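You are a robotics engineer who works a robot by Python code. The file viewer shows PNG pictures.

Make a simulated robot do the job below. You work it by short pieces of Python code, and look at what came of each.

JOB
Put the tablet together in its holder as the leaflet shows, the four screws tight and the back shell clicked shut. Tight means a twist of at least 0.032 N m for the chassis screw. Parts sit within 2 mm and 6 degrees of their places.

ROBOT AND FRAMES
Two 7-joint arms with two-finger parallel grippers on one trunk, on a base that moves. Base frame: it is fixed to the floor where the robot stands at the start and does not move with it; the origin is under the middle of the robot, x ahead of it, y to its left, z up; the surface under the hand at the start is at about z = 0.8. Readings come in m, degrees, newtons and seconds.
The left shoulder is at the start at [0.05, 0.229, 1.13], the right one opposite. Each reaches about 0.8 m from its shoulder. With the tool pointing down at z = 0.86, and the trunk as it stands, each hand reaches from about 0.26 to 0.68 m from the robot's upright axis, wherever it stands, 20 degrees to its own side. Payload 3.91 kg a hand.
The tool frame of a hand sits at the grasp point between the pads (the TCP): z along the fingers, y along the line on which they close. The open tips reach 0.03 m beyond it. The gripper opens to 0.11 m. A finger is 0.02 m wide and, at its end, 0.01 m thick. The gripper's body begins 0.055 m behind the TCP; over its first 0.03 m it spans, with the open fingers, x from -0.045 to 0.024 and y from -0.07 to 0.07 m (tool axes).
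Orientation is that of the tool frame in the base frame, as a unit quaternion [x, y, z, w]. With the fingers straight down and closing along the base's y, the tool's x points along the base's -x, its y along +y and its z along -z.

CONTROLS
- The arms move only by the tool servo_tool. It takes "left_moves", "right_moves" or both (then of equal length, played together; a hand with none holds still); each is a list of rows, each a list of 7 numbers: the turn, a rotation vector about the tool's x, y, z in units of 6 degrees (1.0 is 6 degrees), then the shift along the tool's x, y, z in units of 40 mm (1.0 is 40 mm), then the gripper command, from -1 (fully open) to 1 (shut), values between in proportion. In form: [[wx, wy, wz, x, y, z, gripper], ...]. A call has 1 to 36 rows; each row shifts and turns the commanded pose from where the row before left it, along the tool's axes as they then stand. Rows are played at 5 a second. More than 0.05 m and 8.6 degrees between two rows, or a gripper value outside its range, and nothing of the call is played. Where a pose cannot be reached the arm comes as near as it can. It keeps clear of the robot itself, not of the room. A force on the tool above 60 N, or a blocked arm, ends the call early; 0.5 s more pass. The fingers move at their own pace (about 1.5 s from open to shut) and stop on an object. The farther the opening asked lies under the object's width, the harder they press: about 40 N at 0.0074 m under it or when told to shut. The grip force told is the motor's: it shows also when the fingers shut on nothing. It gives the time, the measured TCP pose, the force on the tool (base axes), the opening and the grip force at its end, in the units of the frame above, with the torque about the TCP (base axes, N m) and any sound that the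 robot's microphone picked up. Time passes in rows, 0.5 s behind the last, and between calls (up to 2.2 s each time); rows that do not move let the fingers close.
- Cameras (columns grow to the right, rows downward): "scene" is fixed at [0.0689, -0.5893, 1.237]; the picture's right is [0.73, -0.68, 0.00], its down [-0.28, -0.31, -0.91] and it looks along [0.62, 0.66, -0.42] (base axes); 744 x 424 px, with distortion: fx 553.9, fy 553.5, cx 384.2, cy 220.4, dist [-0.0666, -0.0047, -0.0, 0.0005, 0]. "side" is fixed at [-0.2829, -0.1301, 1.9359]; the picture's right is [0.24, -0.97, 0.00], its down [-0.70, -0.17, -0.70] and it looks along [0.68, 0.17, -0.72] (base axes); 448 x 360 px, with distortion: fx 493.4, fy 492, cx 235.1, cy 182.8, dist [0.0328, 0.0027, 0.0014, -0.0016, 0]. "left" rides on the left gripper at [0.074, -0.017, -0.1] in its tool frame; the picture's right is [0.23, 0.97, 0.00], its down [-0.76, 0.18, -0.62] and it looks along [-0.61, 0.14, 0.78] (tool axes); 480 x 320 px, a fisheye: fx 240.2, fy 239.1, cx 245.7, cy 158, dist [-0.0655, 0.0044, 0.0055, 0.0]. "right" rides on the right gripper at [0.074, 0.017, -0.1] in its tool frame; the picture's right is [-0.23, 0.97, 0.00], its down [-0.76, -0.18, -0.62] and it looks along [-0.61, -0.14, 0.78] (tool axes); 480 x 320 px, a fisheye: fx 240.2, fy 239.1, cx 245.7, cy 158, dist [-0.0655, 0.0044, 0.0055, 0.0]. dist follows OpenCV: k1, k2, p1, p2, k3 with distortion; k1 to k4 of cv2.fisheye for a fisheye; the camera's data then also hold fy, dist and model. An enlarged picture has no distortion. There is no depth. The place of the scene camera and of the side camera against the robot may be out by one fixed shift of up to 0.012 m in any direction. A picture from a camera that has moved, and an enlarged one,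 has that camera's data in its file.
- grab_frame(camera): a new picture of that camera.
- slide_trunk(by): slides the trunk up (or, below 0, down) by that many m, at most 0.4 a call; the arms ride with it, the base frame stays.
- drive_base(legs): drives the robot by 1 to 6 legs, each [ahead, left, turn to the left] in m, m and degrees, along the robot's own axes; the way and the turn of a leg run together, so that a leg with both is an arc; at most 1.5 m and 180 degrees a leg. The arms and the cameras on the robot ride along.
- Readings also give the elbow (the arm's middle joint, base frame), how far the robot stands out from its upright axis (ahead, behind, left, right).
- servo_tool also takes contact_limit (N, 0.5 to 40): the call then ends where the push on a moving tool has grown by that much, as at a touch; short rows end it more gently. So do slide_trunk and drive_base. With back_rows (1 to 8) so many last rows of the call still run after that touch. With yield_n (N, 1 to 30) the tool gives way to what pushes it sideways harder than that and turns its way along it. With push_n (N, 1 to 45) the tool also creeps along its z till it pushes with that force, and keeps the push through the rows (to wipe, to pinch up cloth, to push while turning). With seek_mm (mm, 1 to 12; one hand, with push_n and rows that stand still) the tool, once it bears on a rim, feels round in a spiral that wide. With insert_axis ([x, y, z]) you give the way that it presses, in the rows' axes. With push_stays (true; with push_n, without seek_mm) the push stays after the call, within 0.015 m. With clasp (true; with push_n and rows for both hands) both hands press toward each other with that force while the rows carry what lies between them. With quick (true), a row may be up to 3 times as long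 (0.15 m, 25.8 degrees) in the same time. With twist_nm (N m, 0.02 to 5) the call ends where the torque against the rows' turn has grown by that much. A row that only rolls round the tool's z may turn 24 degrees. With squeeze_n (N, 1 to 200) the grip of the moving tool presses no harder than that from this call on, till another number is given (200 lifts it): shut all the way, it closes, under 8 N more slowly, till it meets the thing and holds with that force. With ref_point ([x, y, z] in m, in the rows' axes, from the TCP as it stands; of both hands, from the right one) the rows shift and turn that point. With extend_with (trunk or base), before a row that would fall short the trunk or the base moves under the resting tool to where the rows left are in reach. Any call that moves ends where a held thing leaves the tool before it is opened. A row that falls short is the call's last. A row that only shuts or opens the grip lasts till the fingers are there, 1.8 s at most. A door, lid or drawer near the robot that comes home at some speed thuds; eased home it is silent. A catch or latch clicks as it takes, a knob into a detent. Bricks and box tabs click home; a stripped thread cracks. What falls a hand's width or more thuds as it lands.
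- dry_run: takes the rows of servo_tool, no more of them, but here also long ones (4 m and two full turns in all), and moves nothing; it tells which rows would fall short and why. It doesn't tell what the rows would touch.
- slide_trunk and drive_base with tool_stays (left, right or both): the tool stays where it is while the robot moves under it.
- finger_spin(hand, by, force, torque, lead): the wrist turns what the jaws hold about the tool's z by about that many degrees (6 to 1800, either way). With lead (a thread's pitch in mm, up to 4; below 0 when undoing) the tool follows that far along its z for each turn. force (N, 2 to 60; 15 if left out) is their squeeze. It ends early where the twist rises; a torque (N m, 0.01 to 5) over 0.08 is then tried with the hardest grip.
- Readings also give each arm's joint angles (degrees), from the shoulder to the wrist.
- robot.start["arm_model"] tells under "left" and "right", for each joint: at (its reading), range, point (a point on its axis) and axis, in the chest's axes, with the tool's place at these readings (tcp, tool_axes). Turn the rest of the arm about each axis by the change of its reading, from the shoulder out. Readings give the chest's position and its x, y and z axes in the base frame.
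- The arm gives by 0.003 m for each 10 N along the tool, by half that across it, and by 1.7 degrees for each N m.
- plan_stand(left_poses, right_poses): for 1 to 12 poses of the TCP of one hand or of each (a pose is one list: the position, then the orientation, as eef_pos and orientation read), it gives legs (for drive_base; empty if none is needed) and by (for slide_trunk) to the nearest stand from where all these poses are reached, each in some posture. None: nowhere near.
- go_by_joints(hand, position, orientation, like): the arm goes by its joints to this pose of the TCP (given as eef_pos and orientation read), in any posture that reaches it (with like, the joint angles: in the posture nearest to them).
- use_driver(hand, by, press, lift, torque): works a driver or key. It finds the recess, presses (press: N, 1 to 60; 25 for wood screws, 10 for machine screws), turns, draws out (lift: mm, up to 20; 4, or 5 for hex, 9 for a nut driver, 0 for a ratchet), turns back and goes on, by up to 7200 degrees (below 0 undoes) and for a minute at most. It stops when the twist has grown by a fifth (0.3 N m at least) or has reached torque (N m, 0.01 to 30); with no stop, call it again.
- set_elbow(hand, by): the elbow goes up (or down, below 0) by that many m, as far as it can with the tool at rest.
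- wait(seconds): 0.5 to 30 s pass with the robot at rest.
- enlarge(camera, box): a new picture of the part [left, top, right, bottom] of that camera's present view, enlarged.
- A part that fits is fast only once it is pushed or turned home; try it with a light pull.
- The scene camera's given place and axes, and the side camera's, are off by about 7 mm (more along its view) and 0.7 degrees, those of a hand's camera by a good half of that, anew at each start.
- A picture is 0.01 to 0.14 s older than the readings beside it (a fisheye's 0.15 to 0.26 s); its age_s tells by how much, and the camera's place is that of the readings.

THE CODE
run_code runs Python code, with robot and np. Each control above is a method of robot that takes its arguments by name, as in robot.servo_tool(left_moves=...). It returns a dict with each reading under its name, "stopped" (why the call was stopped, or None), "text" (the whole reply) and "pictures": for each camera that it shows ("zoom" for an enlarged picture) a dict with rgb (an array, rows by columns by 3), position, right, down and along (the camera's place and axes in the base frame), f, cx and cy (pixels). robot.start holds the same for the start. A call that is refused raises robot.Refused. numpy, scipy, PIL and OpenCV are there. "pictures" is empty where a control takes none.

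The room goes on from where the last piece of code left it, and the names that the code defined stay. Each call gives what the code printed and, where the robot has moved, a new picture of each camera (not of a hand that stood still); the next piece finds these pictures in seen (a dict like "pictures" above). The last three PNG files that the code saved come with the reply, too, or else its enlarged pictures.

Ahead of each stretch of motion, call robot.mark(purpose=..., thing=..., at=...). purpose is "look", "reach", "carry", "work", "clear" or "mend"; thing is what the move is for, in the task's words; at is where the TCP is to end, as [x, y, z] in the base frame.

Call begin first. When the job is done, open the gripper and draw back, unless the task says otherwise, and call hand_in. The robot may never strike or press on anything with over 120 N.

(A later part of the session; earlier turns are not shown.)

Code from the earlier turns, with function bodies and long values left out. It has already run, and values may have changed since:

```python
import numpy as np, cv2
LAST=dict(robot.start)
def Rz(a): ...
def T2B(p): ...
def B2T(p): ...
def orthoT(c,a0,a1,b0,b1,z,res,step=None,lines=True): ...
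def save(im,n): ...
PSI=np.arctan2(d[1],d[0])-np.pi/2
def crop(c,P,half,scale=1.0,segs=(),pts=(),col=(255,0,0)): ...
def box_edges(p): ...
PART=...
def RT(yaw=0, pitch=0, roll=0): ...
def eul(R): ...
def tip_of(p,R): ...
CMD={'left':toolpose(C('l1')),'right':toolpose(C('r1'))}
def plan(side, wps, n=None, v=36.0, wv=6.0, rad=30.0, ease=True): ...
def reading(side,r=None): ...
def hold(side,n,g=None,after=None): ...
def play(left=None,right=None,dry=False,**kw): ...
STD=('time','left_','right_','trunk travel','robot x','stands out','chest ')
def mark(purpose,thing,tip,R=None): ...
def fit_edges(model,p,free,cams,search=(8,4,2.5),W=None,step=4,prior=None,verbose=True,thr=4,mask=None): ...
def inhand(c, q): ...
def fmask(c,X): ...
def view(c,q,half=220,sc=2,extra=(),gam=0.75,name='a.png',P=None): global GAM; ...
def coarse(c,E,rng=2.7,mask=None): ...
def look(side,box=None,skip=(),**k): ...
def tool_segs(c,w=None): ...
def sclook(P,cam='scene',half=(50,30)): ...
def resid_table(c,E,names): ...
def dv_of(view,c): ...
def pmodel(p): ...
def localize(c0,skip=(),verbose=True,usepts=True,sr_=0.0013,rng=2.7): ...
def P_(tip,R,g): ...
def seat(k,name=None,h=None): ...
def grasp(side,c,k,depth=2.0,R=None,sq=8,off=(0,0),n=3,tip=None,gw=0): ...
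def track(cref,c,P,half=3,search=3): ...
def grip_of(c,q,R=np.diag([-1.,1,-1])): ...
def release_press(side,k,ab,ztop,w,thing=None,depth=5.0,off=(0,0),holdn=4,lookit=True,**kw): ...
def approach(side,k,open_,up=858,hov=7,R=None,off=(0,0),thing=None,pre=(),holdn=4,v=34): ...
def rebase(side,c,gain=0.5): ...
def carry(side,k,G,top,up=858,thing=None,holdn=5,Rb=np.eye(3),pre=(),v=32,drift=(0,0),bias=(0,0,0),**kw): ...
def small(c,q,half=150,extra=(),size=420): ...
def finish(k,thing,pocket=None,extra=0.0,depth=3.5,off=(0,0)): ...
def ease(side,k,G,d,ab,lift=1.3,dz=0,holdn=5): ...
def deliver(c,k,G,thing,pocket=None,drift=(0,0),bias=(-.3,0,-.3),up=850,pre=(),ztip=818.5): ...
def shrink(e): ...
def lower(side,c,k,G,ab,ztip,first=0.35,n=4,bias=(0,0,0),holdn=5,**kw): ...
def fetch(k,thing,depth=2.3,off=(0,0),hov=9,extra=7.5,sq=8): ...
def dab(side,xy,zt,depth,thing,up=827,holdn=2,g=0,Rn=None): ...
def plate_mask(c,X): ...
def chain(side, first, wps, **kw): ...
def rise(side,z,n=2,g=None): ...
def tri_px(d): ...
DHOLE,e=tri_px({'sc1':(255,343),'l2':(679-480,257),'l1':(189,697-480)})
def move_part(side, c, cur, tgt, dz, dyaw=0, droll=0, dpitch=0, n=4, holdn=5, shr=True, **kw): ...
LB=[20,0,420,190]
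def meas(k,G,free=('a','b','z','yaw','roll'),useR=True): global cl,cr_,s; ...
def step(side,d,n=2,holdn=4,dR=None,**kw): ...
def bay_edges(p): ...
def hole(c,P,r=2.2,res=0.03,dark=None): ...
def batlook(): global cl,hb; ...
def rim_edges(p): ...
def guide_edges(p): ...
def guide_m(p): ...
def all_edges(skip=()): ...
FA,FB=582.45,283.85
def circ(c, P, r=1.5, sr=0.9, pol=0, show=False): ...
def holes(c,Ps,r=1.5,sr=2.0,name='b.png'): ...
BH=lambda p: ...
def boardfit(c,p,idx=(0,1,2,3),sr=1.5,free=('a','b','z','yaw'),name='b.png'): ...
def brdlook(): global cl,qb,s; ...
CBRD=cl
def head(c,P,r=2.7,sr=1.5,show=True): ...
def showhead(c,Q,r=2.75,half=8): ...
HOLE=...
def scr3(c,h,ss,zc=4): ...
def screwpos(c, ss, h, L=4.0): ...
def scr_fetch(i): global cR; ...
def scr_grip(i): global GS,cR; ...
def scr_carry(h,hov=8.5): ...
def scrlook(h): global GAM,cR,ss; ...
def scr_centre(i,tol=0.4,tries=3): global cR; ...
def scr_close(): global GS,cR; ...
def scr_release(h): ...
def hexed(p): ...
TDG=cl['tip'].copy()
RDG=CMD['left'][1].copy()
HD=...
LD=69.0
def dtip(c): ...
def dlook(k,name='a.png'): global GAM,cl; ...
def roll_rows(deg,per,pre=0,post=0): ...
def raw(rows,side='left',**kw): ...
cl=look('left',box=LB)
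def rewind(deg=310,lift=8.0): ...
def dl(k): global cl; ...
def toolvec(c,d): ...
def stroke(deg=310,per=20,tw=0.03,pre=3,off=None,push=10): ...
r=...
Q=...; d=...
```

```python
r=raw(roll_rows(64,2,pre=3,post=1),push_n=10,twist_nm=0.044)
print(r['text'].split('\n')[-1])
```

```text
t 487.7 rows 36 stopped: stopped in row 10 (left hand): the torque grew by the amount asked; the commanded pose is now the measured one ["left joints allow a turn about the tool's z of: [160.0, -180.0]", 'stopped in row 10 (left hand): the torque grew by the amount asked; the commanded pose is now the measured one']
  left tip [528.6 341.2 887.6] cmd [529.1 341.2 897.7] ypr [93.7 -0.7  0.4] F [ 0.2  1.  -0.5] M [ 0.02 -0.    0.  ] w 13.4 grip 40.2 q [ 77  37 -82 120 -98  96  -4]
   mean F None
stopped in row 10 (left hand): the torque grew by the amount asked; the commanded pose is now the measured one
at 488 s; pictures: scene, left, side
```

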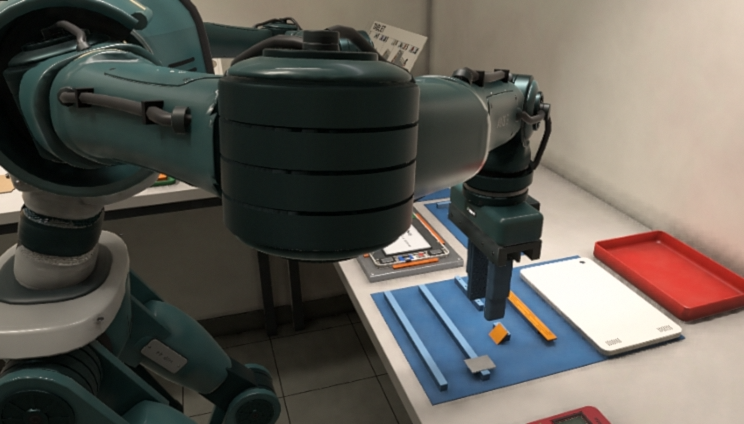

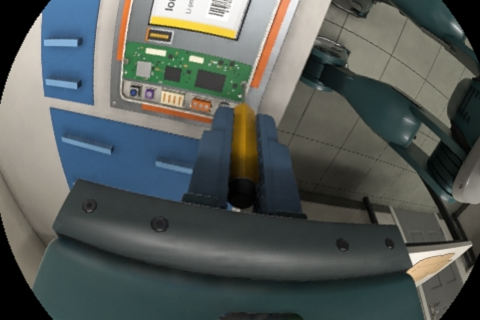

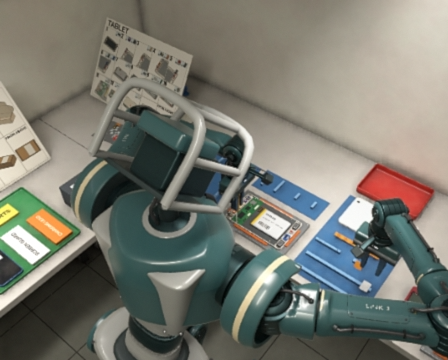

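```python
cl=look('left',box=LB)
def drv_goto(k,yaw,hov=4.5):
    global cl
    rebase('left',cl,1.0); hd=HD[k]; t0=tip_of(*CMD['left']); y0=eul(CMD['left'][1])[0]; dy=(yaw-y0)%360
    mark('reach','screw',hd+[0,0,LD-2],RT(yaw)); zt=hd[2]+LD
    pl=chain('left',rise('left',t0[2]+8,n=2),[([t0[0],t0[1],907],RT(y0+dy*.08),None),([(t0[0]+hd[0])/2,(t0[1]+hd[1])/2,909],RT(y0+dy*.5),None),([hd[0],hd[1],907],RT(yaw),None),([hd[0],hd[1],zt+hov+1],RT(yaw),None)],v=26,wv=8.4,rad=10); pl+=hold('left',4,after=pl)
    r=play(left=pl); cl=look('left',box=LB); d=dtip(cl)
    Q,sc_=circ(cl,hd,2.75,2.0); print('   head',Q.round(2),sc_,'bit',d.round(2)); HD[k]=Q
    r=move_part('left',cl,d,Q,Q[2]+1.5-d[2],n=2,holdn=3)
    return dlook(k)
Q,d=drv_goto('FR',250)
```

```text
  loc: pts 2 med 0.52 edges 341 med 0.46 tip [528.54 341.04 887.47] ypr [93.71 -0.65  0.4 ] | read [529.4 341.8 887.2] [93.72 -0.68  0.43] | cmd [529.12 341.23 897.7 ]
t 493.4 rows 28 stopped: None ["left joints allow a turn about the tool's z of: [310.0, -40.0]"]
  left tip [636.6 224.  893.9] cmd [637.  222.1 895.4] ypr [-110.    -0.     0.1] F [ 0.6 -0.5 -0.2] M [-0.   -0.01  0.  ] w 13.4 grip 40.1 q [  77   10  -76   82 -105  100  140]
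  loc: pts 6 med 0.69 edges 439 med 0.45 tip [636.87 224.55 895.08] ypr [-109.99   -0.04    0.04] | read [637.5 224.5 894.6] [-109.96   -0.07    0.04] | cmd [637.  222.1 895.4]
   head [637.25 222.1  820.9 ] 3.3 bit [636.9  224.49 826.08]
t 494.5 rows 5 stopped: None ["left joints allow a turn about the tool's z of: [310.0, -40.0]"]
  left tip [637.7 221.1 889.2] cmd [637.1 222.9 891.4] ypr [-110.    -0.     0.1] F [ 0.7 -0.4 -0.9] M [-0.03  0.02  0.03] w 13.4 grip 39.9 q [  76    9  -76   81 -105   99  140]
  loc: pts 6 med 0.70 edges 437 med 0.42 tip [637.27 222.27 891.17] ypr [-110.     -0.02    0.06] | read [637.5 221.7 889.9] [-109.98   -0.07    0.1 ] | cmd [637.08 222.91 891.4 ]
  head [637.25 222.1  820.9 ] 3.2 bit [637.33 222.22 822.17] head-bit [-0.08 -0.12 -1.27]
at 495 s; pictures: scene, left, side, a.png
```

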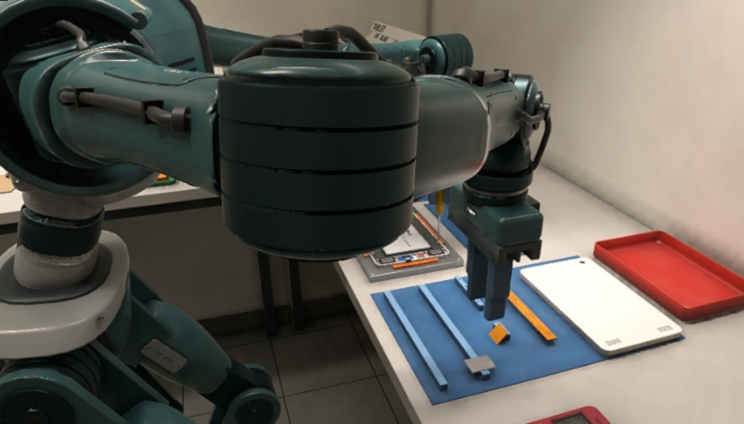

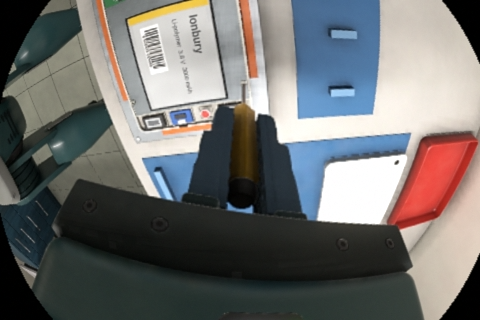

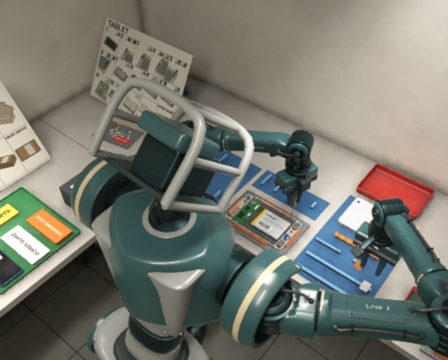

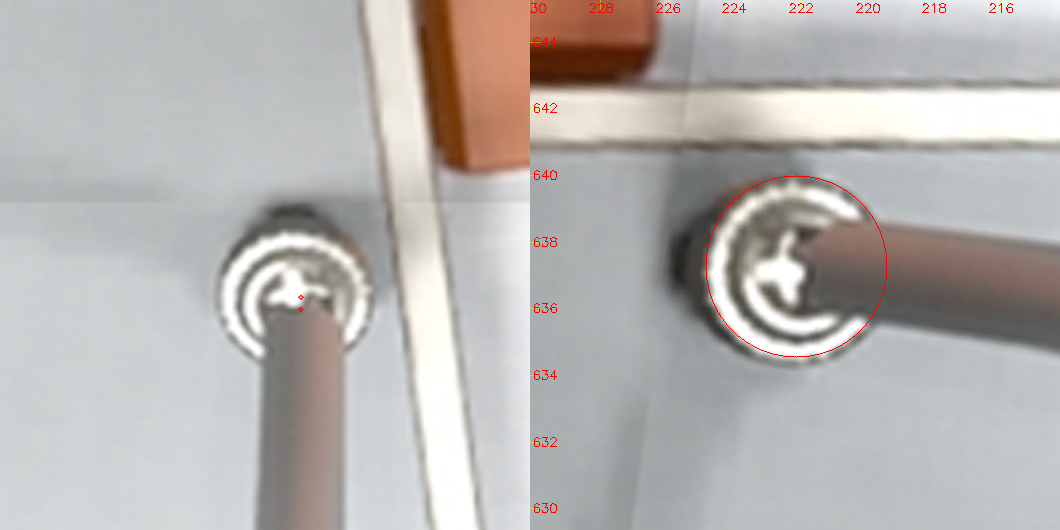

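```python
import io,contextlib
def quiet(f,*a,**k):
    with contextlib.redirect_stdout(io.StringIO()): return f(*a,**k)
def brief(tag,r):
    ex=[l for l in r['text'].split('\n') if not l.startswith(STD) and 'joints allow' not in l and 'commanded pose' not in l]
    p,R=reading('left',r); print(tag,'t',r['time'],'z %.1f'%tip_of(p,R)[2],'j7',r['left_joint angles'][6],'F',(B2T(r['left_wrist_force'])/1e3).round(1),r['stopped'],ex)
def drive(k,Q,d,first=290,nfast=4,nmax=8):
    mark('work','screw',HD[k]+[0,0,LD-3],CMD['left'][1]); z0=HD[k][2]; done=0
    for it in range(nmax):
        deg=first if it==0 else 278
        r=quiet(stroke,deg,per=24 if it<nfast else 10,off=Q-d,pre=2); brief('stroke %d'%it,r)
        if r['stopped']: return r,it
        done+=270; HD[k][2]=z0-min(1.7,done/360*0.45)
        r=quiet(rewind,278,8.0); Q,d=dl(k)
        if r['stopped'] or np.linalg.norm((Q-d)[:2])>2.3: brief('rewind',r); return r,-1
    return r,-2
r,it=drive('FR',Q,d); print(it)
Q,d=dlook('FR')
ss=sclook(HOLE['FR'],half=(16,12)); GAM=.7; save(crop(ss,T2B(HOLE['FR']+[0,0,2]),38,10)[0],'b.png')
```

```text
stroke 0 t 498.2 z 886.3 j7 -148.3 F [ 0.1  0.  10.2] None []
   bit [637.14 222.24 822.39] head [637.55 221.8  820.56] 3.2 off [ 0.41 -0.44]
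stroke 1 t 505.4 z 885.1 j7 -149.0 F [-0.4  1.   9.4] None []
   bit [637.89 222.47 821.91] head [637.15 221.7  820.22] 3.7 off [-0.74 -0.77]
stroke 2 t 513.1 z 886.5 j7 -148.9 F [-0.8  1.2  8.9] None []
   bit [638.29 220.61 821.44] head [637.7  220.7  819.89] 3.4 off [-0.59  0.09]
stroke 3 t 520.2 z 886.4 j7 -148.8 F [0.1 1.4 9.1] None []
   bit [638.12 220.29 821.69] head [637.3  221.6  819.55] 4.1 off [-0.82  1.31]
stroke 4 t 530.4 z 886.1 j7 -148.2 F [0.5 1.5 8.6] None []
   bit [637.62 222.27 820.98] head [637.25 221.85 819.21] 3.4 off [-0.37 -0.42]
stroke 5 t 537.9 z 885.6 j7 -10.5 F [1.5 0.  0.4] stopped in row 17 (left hand): the torque grew by the amount asked; the commanded pose is now the measured one []
5
  loc: pts 5 med 0.36 edges 390 med 0.41 tip [637.58 221.18 886.97] ypr [97.85 -0.4  -0.32] | read [637.7 222.1 885.7] [97.85 -0.35 -0.29] | cmd [637.08 222.91 891.4 ]
  head [637.9  221.8  819.21] 3.0 bit [637.89 221.72 817.97] head-bit [0.01 0.08 1.24]
at 538 s; pictures: scene, left, side, a.png, b.png
```

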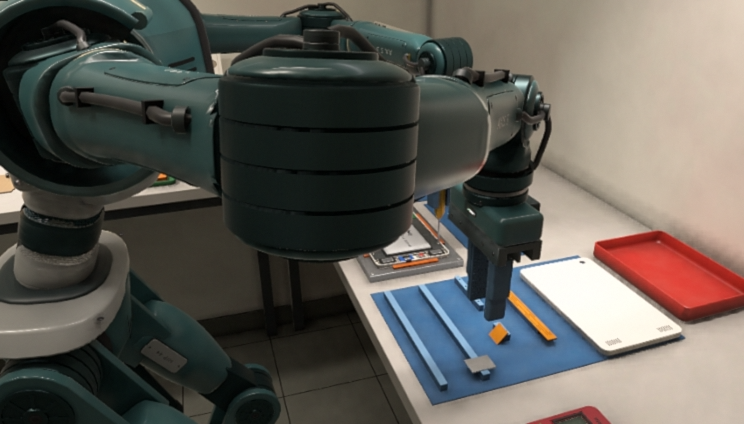

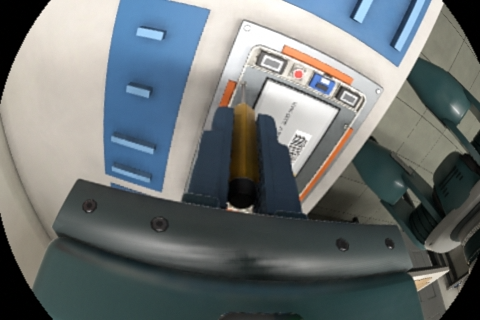

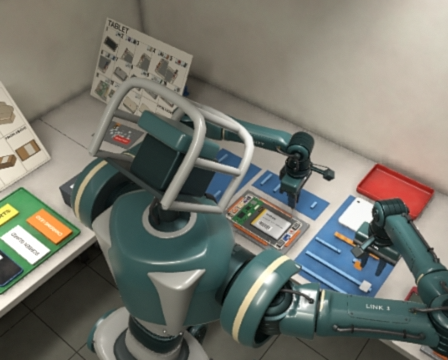

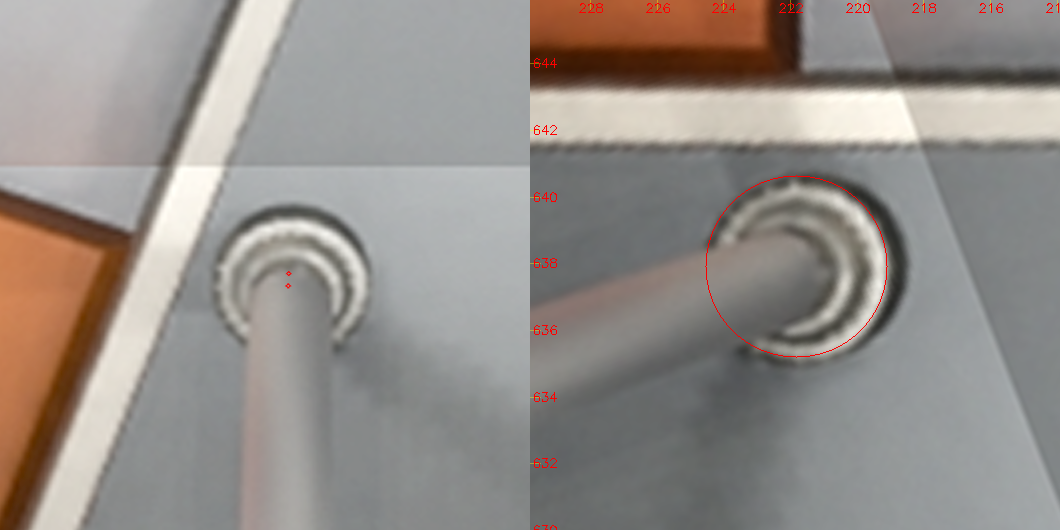

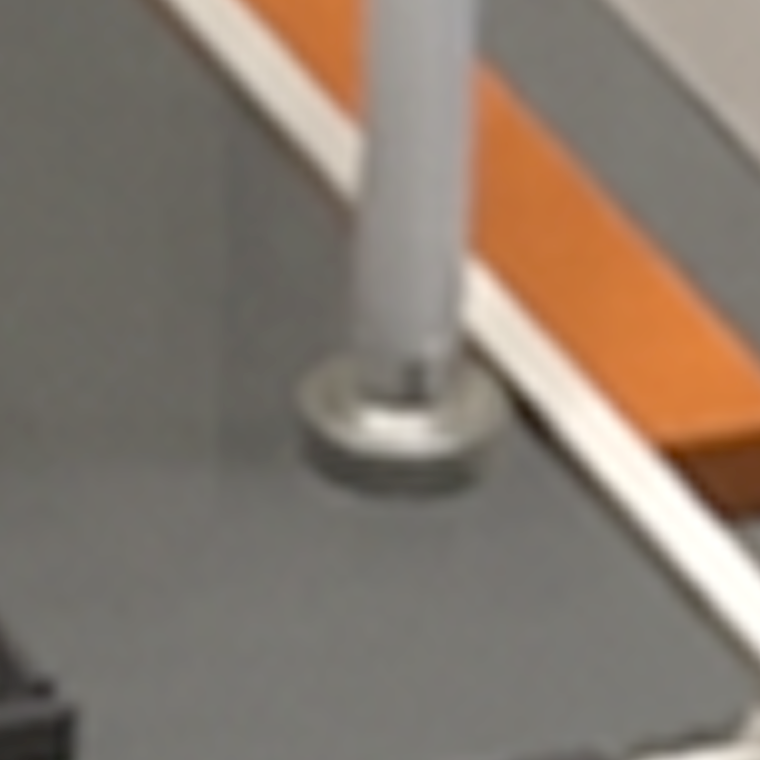

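```python
def snug():
    r=quiet(raw,roll_rows(64,2,pre=3,post=1),push_n=10,twist_nm=0.044); brief('snug',r); return r
j0=LAST['left_joint angles'][6]; r=snug(); print('turned',j0-LAST['left_joint angles'][6])
if r['stopped'] and 'torque grew' in r['stopped']:
    cl=look('left',box=LB); Q,d=drv_goto('NR',225)
```

```text
snug t 541.4 z 886.5 j7 -24.2 F [-1.2  0.5  0. ] stopped in row 12 (left hand): the torque grew by the amount asked; the commanded pose is now the measured one []
turned 13.7
  loc: pts 7 med 0.67 edges 360 med 0.44 tip [637.76 220.81 886.72] ypr [83.73 -0.74 -0.29] | read [638.4 221.3 885.8] [84.16 -0.76 -0.26] | cmd [637.08 222.91 891.4 ]
t 546.7 rows 26 stopped: None ["left joints allow a turn about the tool's z of: [310.0, -40.0]"]
  left tip [527.6 220.2 894.2] cmd [527.5 222.2 895.4] ypr [-134.7   -0.1    0.1] F [0.2 0.1 0. ] M [-0.02  0.02 -0.02] w 13.4 grip 39.9 q [ 84  15 -88 106 -95  92 137]
  loc: pts 9 med 0.41 edges 469 med 0.29 tip [527.31 222.39 894.64] ypr [-134.77   -0.01   -0.01] | read [527.8 221.1 894.3] [-134.7    -0.14    0.1 ] | cmd [527.5 222.2 895.4]
   head [528.45 222.2  820.9 ] 5.5 bit [527.29 222.4  825.64]
t 547.8 rows 5 stopped: None ["left joints allow a turn about the tool's z of: [310.0, -30.0]"]
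  left tip [527.4 220.5 891.9] cmd [528.  222.3 891.4] ypr [-134.7   -0.1    0.1] F [ 0.2 -0.2 -1.3] M [-0.04  0.01 -0.02] w 13.4 grip 40.4 q [ 84  15 -88 106 -96  92 137]
  loc: pts 9 med 0.41 edges 466 med 0.28 tip [527.36 222.36 892.14] ypr [-134.77    0.05    0.01] | read [527.6 221.3 891.9] [-134.65   -0.08    0.08] | cmd [528.   222.28 891.4 ]
  head [528.4  222.15 820.9 ] 3.9 bit [527.41 222.39 823.14] head-bit [ 0.99 -0.24 -2.24]
at 548 s; pictures: scene, left, side, a.png
```

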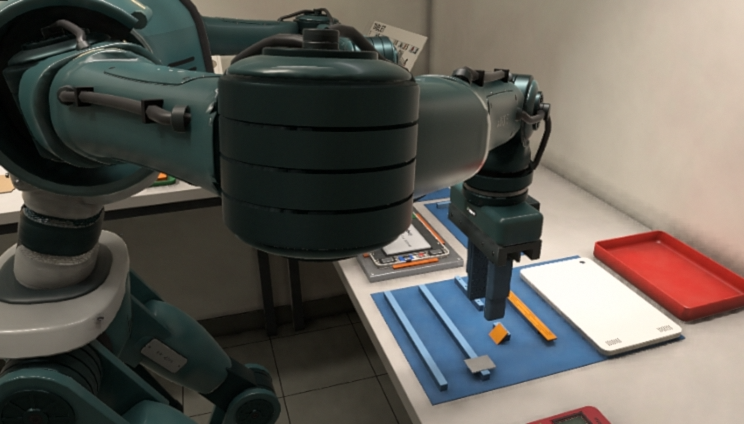

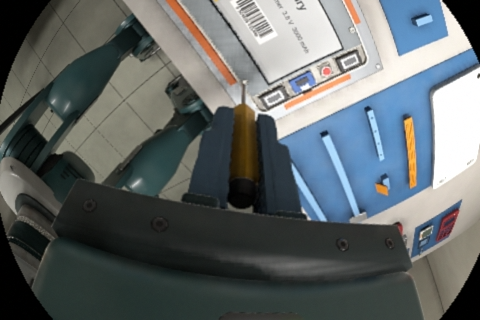

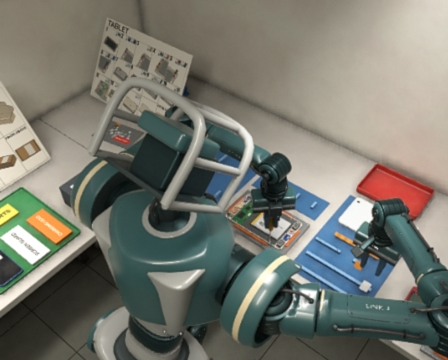

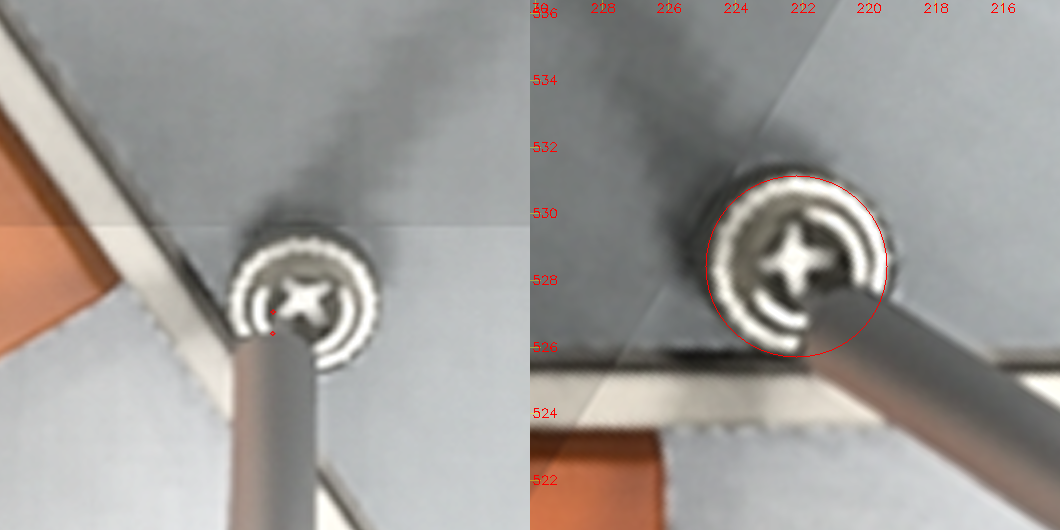

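```python
r,it=drive('NR',Q,d); print(it)
if it>=4 and 'torque grew' in r['stopped']:
    j0=LAST['left_joint angles'][6]; r=snug(); print('turned',j0-LAST['left_joint angles'][6])
Q,d=dlook('NR')
```

```text
stroke 0 t 552.1 z 888.4 j7 -152.3 F [-0.8  1.1  8.1] None []
   bit [528.86 219.92 822.12] head [528.5  222.05 820.56] 5.3 off [-0.36  2.13]
stroke 1 t 559.5 z 886.5 j7 -152.4 F [-1.   1.2  8.7] None []
   bit [528.04 222.31 822.28] head [527.95 221.95 820.22] 4.8 off [-0.09 -0.36]
stroke 2 t 566.6 z 887.8 j7 -152.4 F [-0.6 -0.1 10.7] None []
   bit [528.71 221.55 821.43] head [528.2  222.05 819.89] 4.8 off [-0.51  0.5 ]
stroke 3 t 574.4 z 886.3 j7 -152.4 F [-0.8  1.8 11.1] None []
   bit [528.61 221.77 821.94] head [527.95 221.85 819.55] 4.8 off [-0.66  0.08]
stroke 4 t 584.1 z 885.3 j7 -152.2 F [-0.4  0.6  8.7] None []
   bit [528.43 220.63 820.4 ] head [528.45 222.05 819.21] 5.2 off [0.02 1.42]
stroke 5 t 592.0 z 885.8 j7 6.5 F [-0.1  0.9  0.2] stopped in row 16 (left hand): the torque grew by the amount asked; the commanded pose is now the measured one []
5
snug t 595.0 z 885.7 j7 -2.6 F [ 1.3  0.  -0.2] stopped in row 9 (left hand): the torque grew by the amount asked; the commanded pose is now the measured one []
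turned 9.1
  loc: pts 5 med 1.63 edges 390 med 0.53 tip [528.13 222.41 885.64] ypr [85.08  0.48 -0.32] | read [528.9 222.  885.6] [85.28  0.35 -0.28] | cmd [528.   222.28 891.4 ]
  head [528.3  220.8  819.21] 2.6 bit [528.46 221.8  816.64] head-bit [-0.16 -1.    2.57]
at 595 s; pictures: scene, left, side, a.png
```

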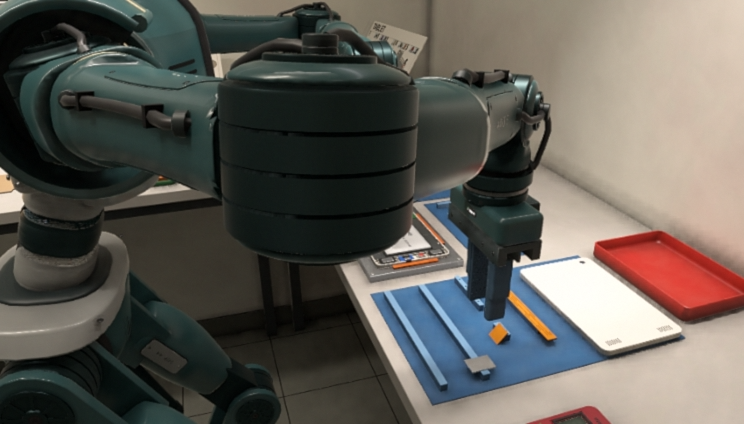

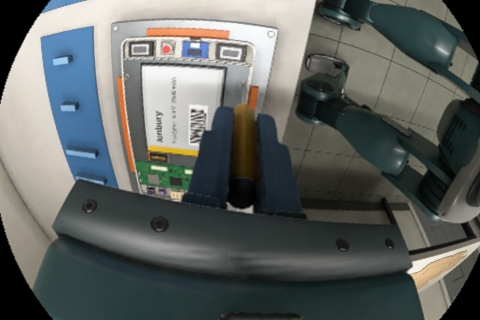

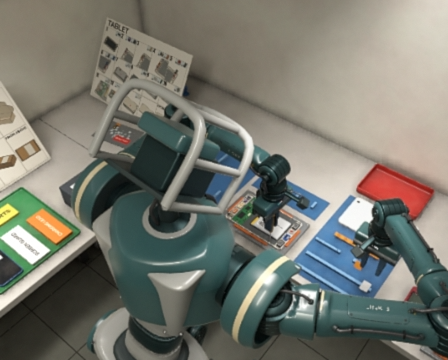

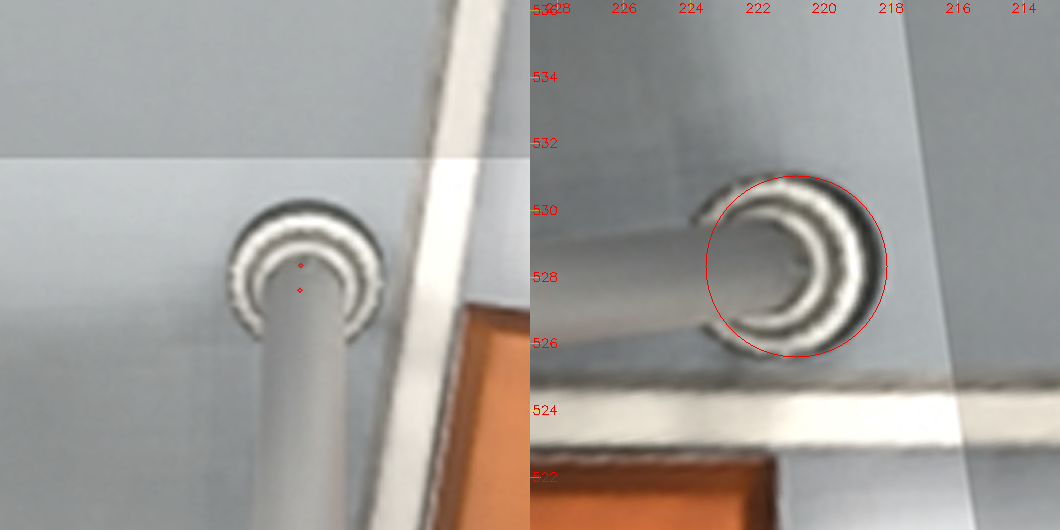

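```python
Q,d=drv_goto('FL',255)
```

```text
t 601.1 rows 30 stopped: None ["left joints allow a turn about the tool's z of: [310.0, -30.0]"]
  left tip [638.1 341.6 896.4] cmd [637.  341.6 896.7] ypr [-105.    -0.2   -0.1] F [ 0.6  1.1 -0.1] M [-0.01  0.02 -0.01] w 13.4 grip 40.2 q [ 85  31 -88  95 -94  90 140]
  loc: pts 3 med 1.43 edges 371 med 0.40 tip [637.3  342.88 896.21] ypr [-104.94   -0.23   -0.26] | read [637.8 342.5 896. ] [-105.04   -0.26   -0.15] | cmd [637.  341.6 896.7]
   head [637.05 342.15 822.2 ] 4.0 bit [636.94 342.7  827.22]
t 602.2 rows 5 stopped: None ["left joints allow a turn about the tool's z of: [310.0, -30.0]"]
  left tip [639.3 341.5 892.5] cmd [637.4 342.6 892.7] ypr [-105.    -0.2   -0.1] F [-0.5  0.6  0.6] M [-0.02 -0.01  0.  ] w 13.4 grip 40.4 q [ 85  31 -88  95 -94  90 140]
  loc: pts 3 med 1.58 edges 364 med 0.38 tip [637.38 342.7  892.66] ypr [-104.93   -0.22   -0.24] | read [639.1 341.9 892.3] [-105.     -0.25   -0.09] | cmd [637.37 342.55 892.7 ]
  head [637.05 342.15 822.2 ] 3.5 bit [637.04 342.52 823.66] head-bit [ 0.01 -0.37 -1.46]
at 602 s; pictures: scene, left, side, a.png
```

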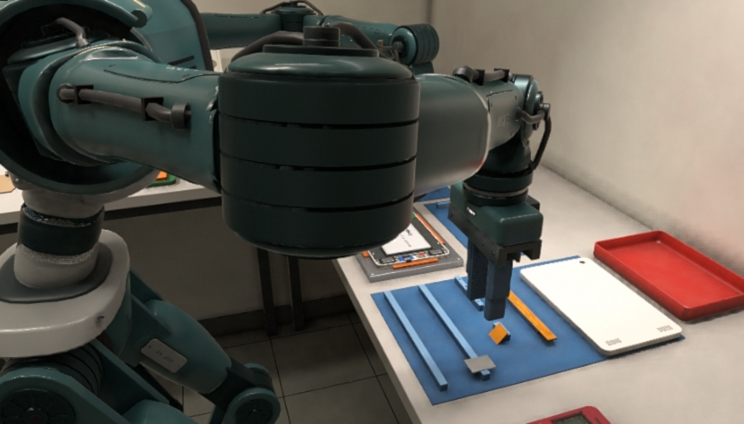

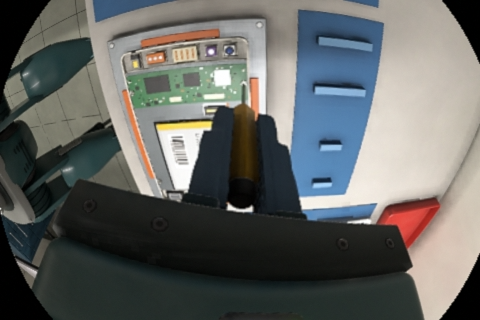

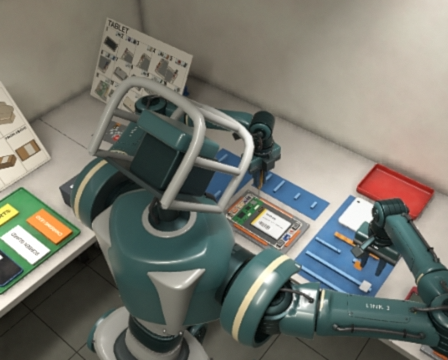

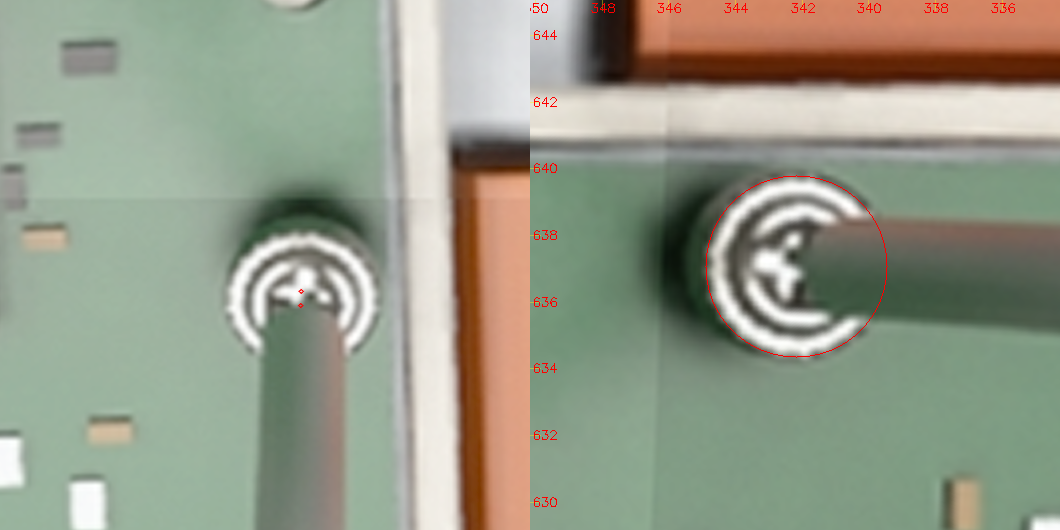

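```python
r,it=drive('FL',Q,d); print(it)
if it>=4 and 'torque grew' in r['stopped']:
    j0=LAST['left_joint angles'][6]; r=snug(); print('turned',j0-LAST['left_joint angles'][6])
Q,d=dlook('FL')
```

```text
stroke 0 t 606.0 z 889.4 j7 -149.9 F [-0.4  0.6  9.8] None []
   bit [636.78 342.71 822.67] head [637.1  342.2  821.86] 3.8 off [ 0.32 -0.51]
stroke 1 t 613.1 z 886.9 j7 -150.3 F [0.1 0.3 7.5] None []
   bit [637.74 342.66 822.07] head [637.05 342.55 821.53] 3.9 off [-0.69 -0.11]
stroke 2 t 619.9 z 886.8 j7 -150.9 F [-1.1  0.5  9.2] None []
   bit [638.05 342.86 821.43] head [637.15 342.3  821.19] 4.2 off [-0.9  -0.56]
stroke 3 t 627.5 z 886.2 j7 -150.7 F [-0.3 -0.8  7.4] None []
   bit [637.48 342.72 820.74] head [637.05 342.35 820.85] 4.3 off [-0.43 -0.37]
stroke 4 t 637.3 z 886.9 j7 -150.7 F [-1. -0.  8.] None []
   bit [638.62 342.18 820.97] head [637.15 342.25 820.51] 4.5 off [-1.47  0.07]
stroke 5 t 643.7 z 886.0 j7 62.2 F [-0.4  0.2 -0.4] stopped in row 9 (left hand): the torque grew by the amount asked; the commanded pose is now the measured one []
5
snug t 647.4 z 886.0 j7 46.9 F [ 1.  -0.2 -0.6] stopped in row 12 (left hand): the torque grew by the amount asked; the commanded pose is now the measured one []
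turned 15.300000000000004
  loc: pts 4 med 0.29 edges 491 med 0.44 tip [637.42 342.4  886.88] ypr [163.36  -0.2    0.28] | read [637.9 342.8 886.6] [163.24  -0.18   0.32] | cmd [637.37 342.55 892.7 ]
  head [637.4  342.   820.51] 4.6 bit [637.09 342.14 817.88] head-bit [ 0.31 -0.14  2.63]
at 647 s; pictures: scene, left, side, a.png
```

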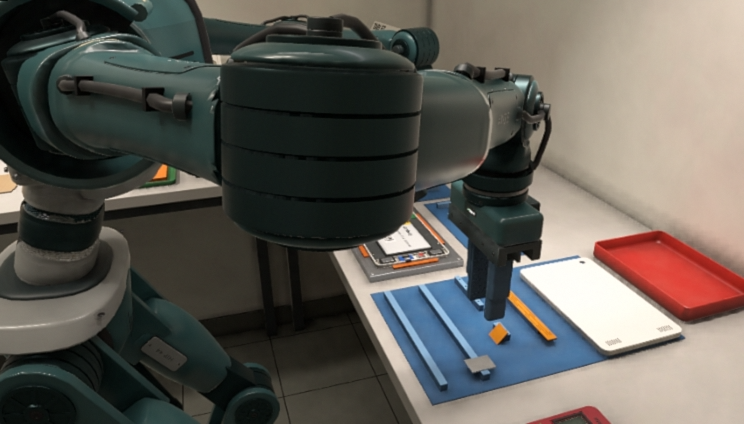

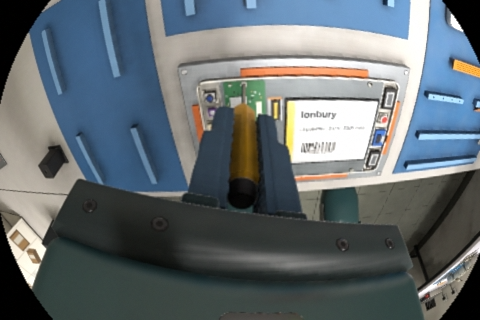

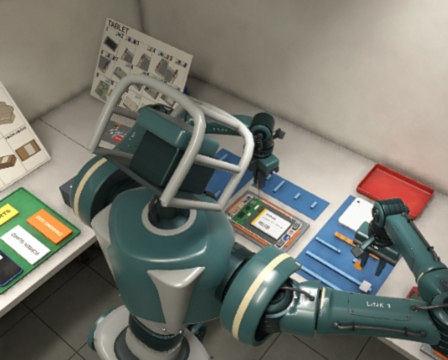

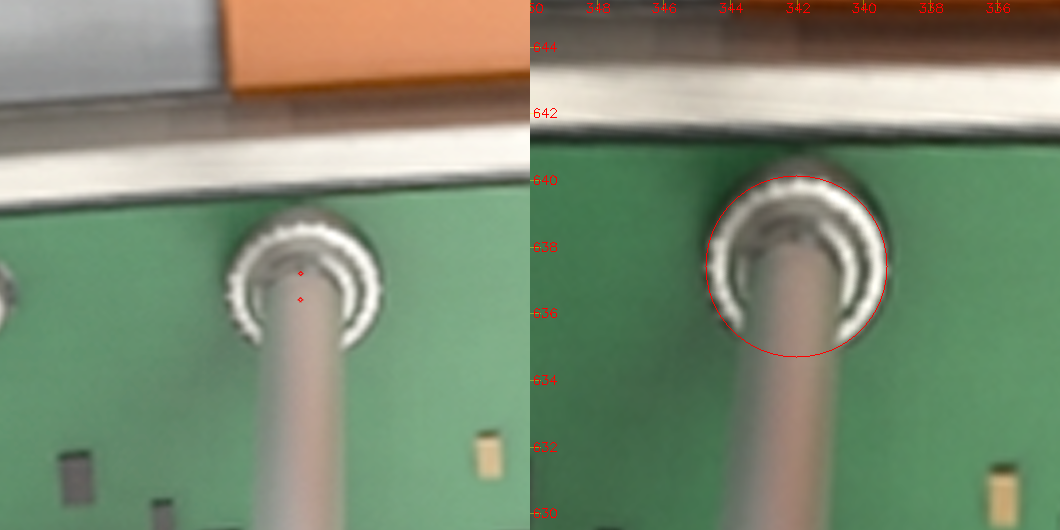

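```python
rebase('left',cl,1.0); t0=tip_of(*CMD['left']); y0=eul(CMD['left'][1])[0]
mark('carry','screwdriver',TDG,RDG); tg=np.array([DHOLE[0]+.3,DHOLE[1],919.5])
pl=chain('left',rise('left',t0[2]+9,n=2),[([t0[0],t0[1]+6,918],RT(y0-12),None),([600,490,936],RT(y0/2),None),([tg[0],tg[1],934],RT(0.4),None),(tg,RT(0.4),None)],v=30,wv=8.2,rad=12); pl+=hold('left',4,after=pl)
pc=PART['can']; t=np.array([pc['a'],pc['b'],pc['z']+7.5])
pr=plan('right',[(t,RT(0),31)],v=12); pr+=hold('right',4,after=pr); pr=hold('right',len(pl)-len(pr))+pr
r=play(left=pl,right=pr)
cl=look('left',box=LB); d=dtip(cl); cR=look('right')
Qh,sc_=circ(cl,[DHOLE[0],DHOLE[1],841.2],2.75,2.5); print('hole',Qh,sc_,'bit',d)
GAM=.6; im,crd=crop(cl,T2B(Qh),75,3.54,pts=[T2B(d),T2B([d[0],d[1],841.2])])
save(np.hstack([im[:530,:530],(255*(showhead(cl,Qh)/255.)**.6).astype(np.uint8),small(cR,pc,half=170,size=530)]),'a.png')
```

```text
t 653.5 rows 30 stopped: None ["left joints allow a turn about the tool's z of: [20.0, -320.0]", "right joints allow a turn about the tool's z of: [120.0, -220.0]"]
  left tip [568.6 626.8 917.2] cmd [568.  628.6 919.5] ypr [ 0.3  0.1 -0. ] F [-0.6 -0.2  0.3] M [-0.03 -0.03 -0.01] w 13.4 grip 39.5 q [  75   78  -74  108  -92   92 -149]
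  right tip [569.4 -57.2 821.9] cmd [569.3 -59.  820.8] ypr [ 0.1 -0.  -0.1] F [ 0.8 -0.2 -0.8] M [ 0.   -0.01 -0.01] w 30.7 grip 0.1 q [  90   62 -110  111   83  -72   49]
  loc: pts 0 med 0.00 edges 191 med 0.26 tip [567.5  627.11 917.11] ypr [ 0.36  0.13 -0.03] | read [568.8 627.6 917. ] [ 0.37  0.07 -0.01] | cmd [567.95 628.6  919.5 ]
  loc: pts 6 med 0.48 edges 472 med 0.26 tip [569.33 -56.94 821.77] ypr [ 0.01 -0.09 -0.02] | read [568.8 -56.9 821.5] [ 0.04 -0.09 -0.04] | cmd [569.34 -59.05 820.82]
hole [566.4534 628.2479 841.2   ] 1.0 bit [567.3471 627.0658 848.1132]
at 654 s; pictures: scene, right, left, side, a.png
```

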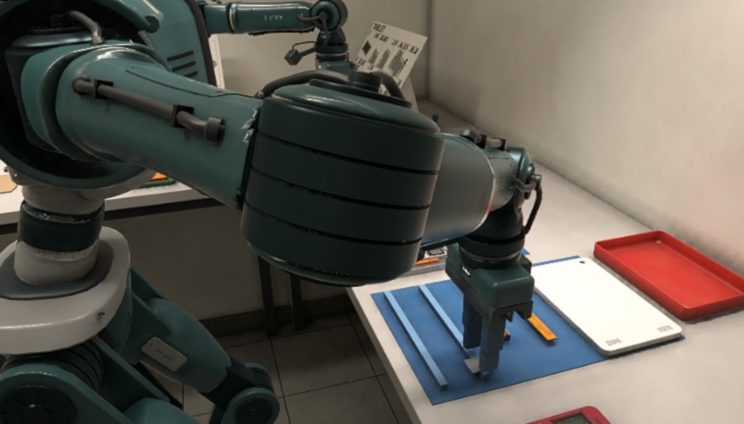

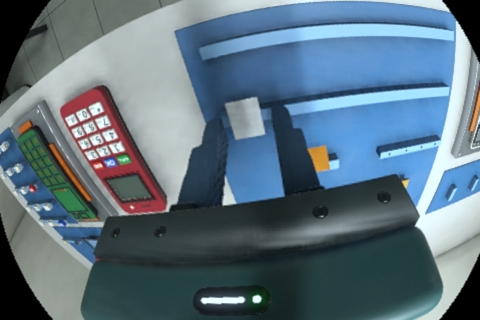

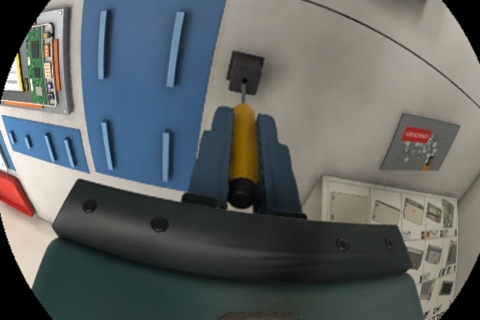

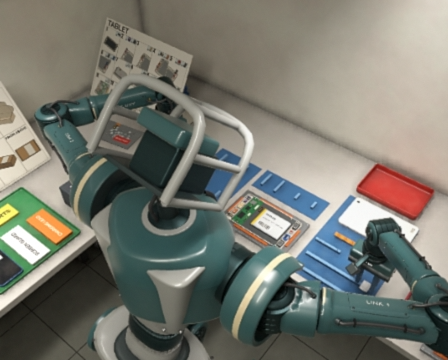

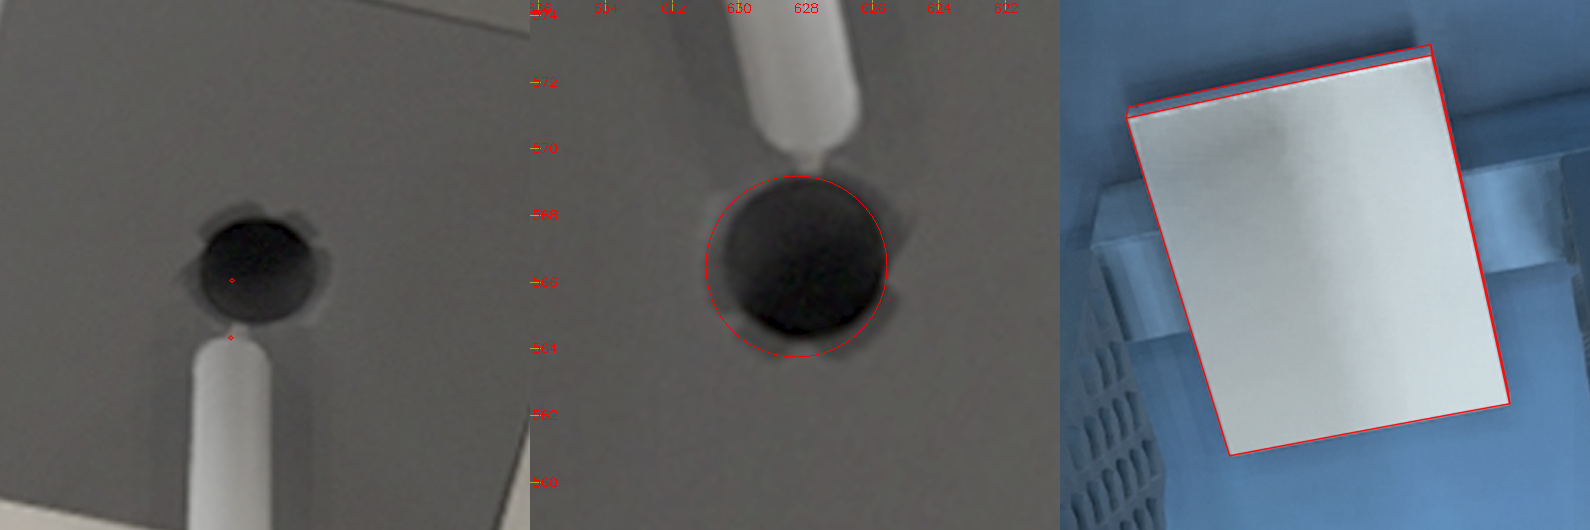

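```python
t0=tip_of(*CMD['left']); R=CMD['left'][1]; e=np.array([-.4,.65,0])
pl=[P_(t0+e+[0,0,-z],R,0) for z in(1.5,3.5,6,9,13,18,23,28,33,37,40.5,43,44.6,45.3)]; pl+=hold('left',4,after=pl)
rebase('right',cR,0); t0=cR['tip']; e=np.r_[shrink(np.array([pc['a'],pc['b']])-t0[:2]),0]; dz=812.9-t0[2]
pr=plan('right',[(t0+e+[0,0,dz*.35],None,None),(t0+e+[0,0,dz],None,None)],n=5,rad=1.5); pr+=hold('right',4,after=pr); pr=hold('right',len(pl)-len(pr))+pr
r=play(left=pl,right=pr,contact_limit=6)
cl=look('left',box=LB); cR=look('right')
save(np.hstack([view(cl,None,half=200,sc=1.33,P=[567,628,850],name=None,gam=.6)[:530,:530],small(cR,pc,half=170,size=530)]),'a.png')
```

```text
t 657.3 rows 18 stopped: None ["left joints allow a turn about the tool's z of: [20.0, -320.0]", "right joints allow a turn about the tool's z of: [120.0, -220.0]"]
  left tip [570.9 628.4 871.4] cmd [567.6 629.2 874.2] ypr [ 0.3  0.1 -0. ] F [-0.1  0.5 -1. ] M [ 0.02 -0.    0.03] w 13.4 grip 40.1 q [  71   77  -78  107  -96   85 -149]
  right tip [570.6 -57.6 813.1] cmd [569.3 -58.3 812.9] ypr [ 0.1 -0.  -0.1] F [-0.1  0.  -0.9] M [-0.02 -0.03  0.01] w 30.7 grip 0.1 q [  89   62 -110  110   82  -70   49]
  loc: pts 0 med 0.00 edges 148 med 0.33 tip [569.09 628.19 871.9 ] ypr [0.28 0.18 0.03] | read [570.8 629.3 872. ] [0.31 0.12 0.04] | cmd [567.55 629.25 874.2 ]
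  loc: pts 6 med 0.53 edges 416 med 0.28 tip [570.36 -58.39 812.33] ypr [ 0.02 -0.05  0.01] | read [570.6 -58.1 812.7] [ 0.09 -0.05 -0.03] | cmd [569.33 -58.3  812.9 ]
at 657 s; pictures: scene, right, left, side, a.png
```

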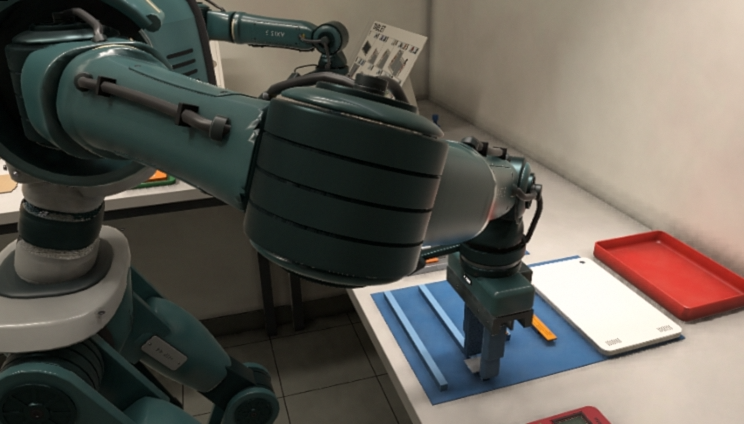

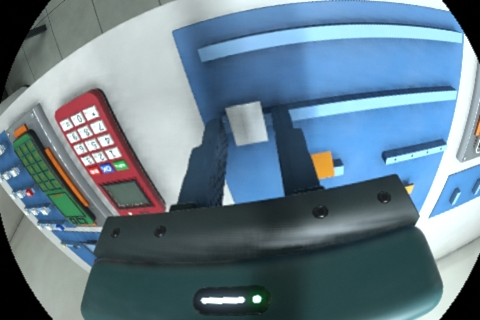

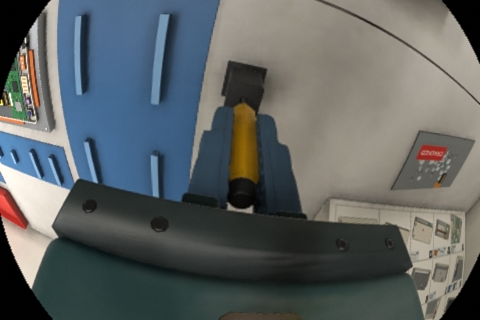

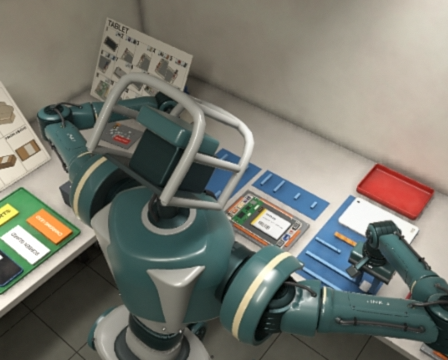

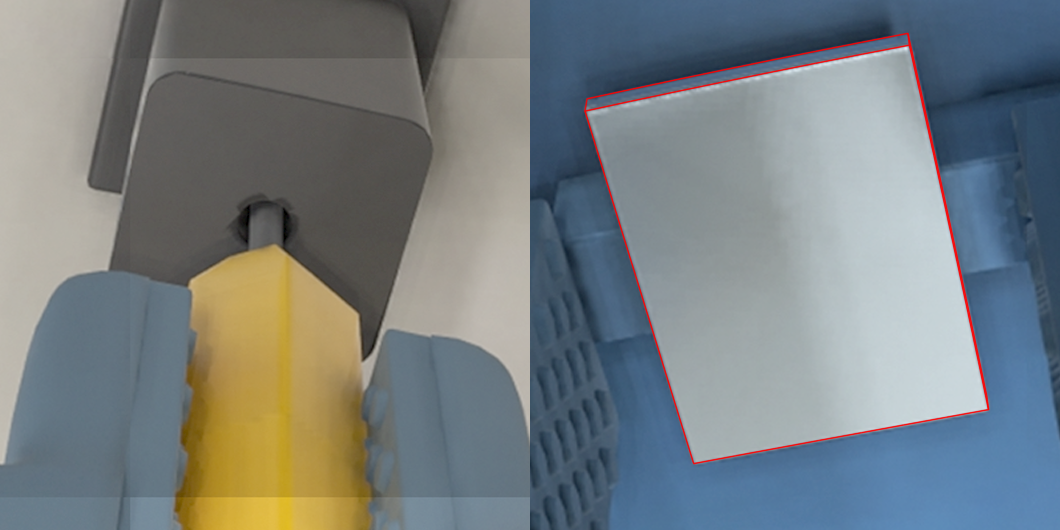

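```python
t0=tip_of(*CMD['left']); R=CMD['left'][1]
mark('clear','screwdriver',[600,540,905],RT(0))
first=[P_(t0+[-.3,0,-.8],R,0),P_(t0+[-.5,0,-.8],R,26),P_(t0+[-.5,0,-.8],R,28)]+[P_(t0+[-.5,0,z],R,28) for z in(4,14,30,48,64,74)]
pl=chain('left',first,[([575,610,953],None,30),([595,555,945],None,30),([600,540,905],RT(0),30)],v=26,rad=20)
pr=hold('right',1,0); pr+=hold('right',2,after=pr)
r=play(left=pl,right=pr)
cR=look('right',skip=['can']); q=fit_edges(box_edges,pc,['a','b','yaw'],[cR],search=(10,5,3),mask=fmask)
G=inhand(cR,q); print(G)
cl=look('left',box=[0,0,312,156])
ims=[small(cR,q,half=170,size=530),view(cl,None,half=265,sc=1,P=[FA,FB+58,818.6],name=None)[:530,:530],view(cl,None,half=265,sc=1,P=[568,628,860],name=None)[:530,:530]]
save(np.hstack(ims),'a.png')
save(orthoT(CBRD,FA-45,FA-8,FB+48,FB+78,819.3,0.04,step=2,lines=False),'b.png')
```

```text
t 662.2 rows 17 stopped: None ["left joints allow a turn about the tool's z of: [30.0, -310.0]", "right joints allow a turn about the tool's z of: [120.0, -220.0]"]
  left tip [601.7 538.6 903.4] cmd [600. 540. 905.] ypr [-0.1  0.2 -0.2] F [ 0.3 -0.2  0.1] M [-0.01  0.03  0.02] w 29.9 grip 0.1 q [  77   63  -77  107  -95   92 -137]
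  right tip [570.7 -57.8 813.2] cmd [569.3 -58.3 812.9] ypr [-0.  -0.  -0.1] F [ 0.5 -0.3 -0.2] M [ 0.02 -0.    0.01] w 21.6 grip 8.4 q [  89   62 -110  110   82  -70   49]
  loc: pts 4 med 1.88 edges 339 med 0.18 tip [570.42 -58.5  812.68] ypr [-0.   -0.06 -0.06] | read [570.7 -58.3 812.8] [ 0.02 -0.05 -0.03] | cmd [569.33 -58.3  812.9 ]
{'a': 569.52, 'b': -58.6, 'yaw': 0.04, 'med': 0.19, 'n': 137}
{'R': array([[-1.    ,  0.0007, -0.001 ],
       [ 0.0007,  1.    , -0.001 ],
       [ 0.001 , -0.001 , -1.    ]]), 't': array([ 0.9051, -0.0935, -0.642 ])}
  loc: pts 4 med 0.73 edges 319 med 0.43 tip [600.39 540.29 904.19] ypr [-0.09  0.24 -0.26] | read [602.  540.  903.6] [-0.17  0.22 -0.19] | cmd [600. 540. 905.]
at 662 s; pictures: scene, right, left, side, a.png, b.png
```

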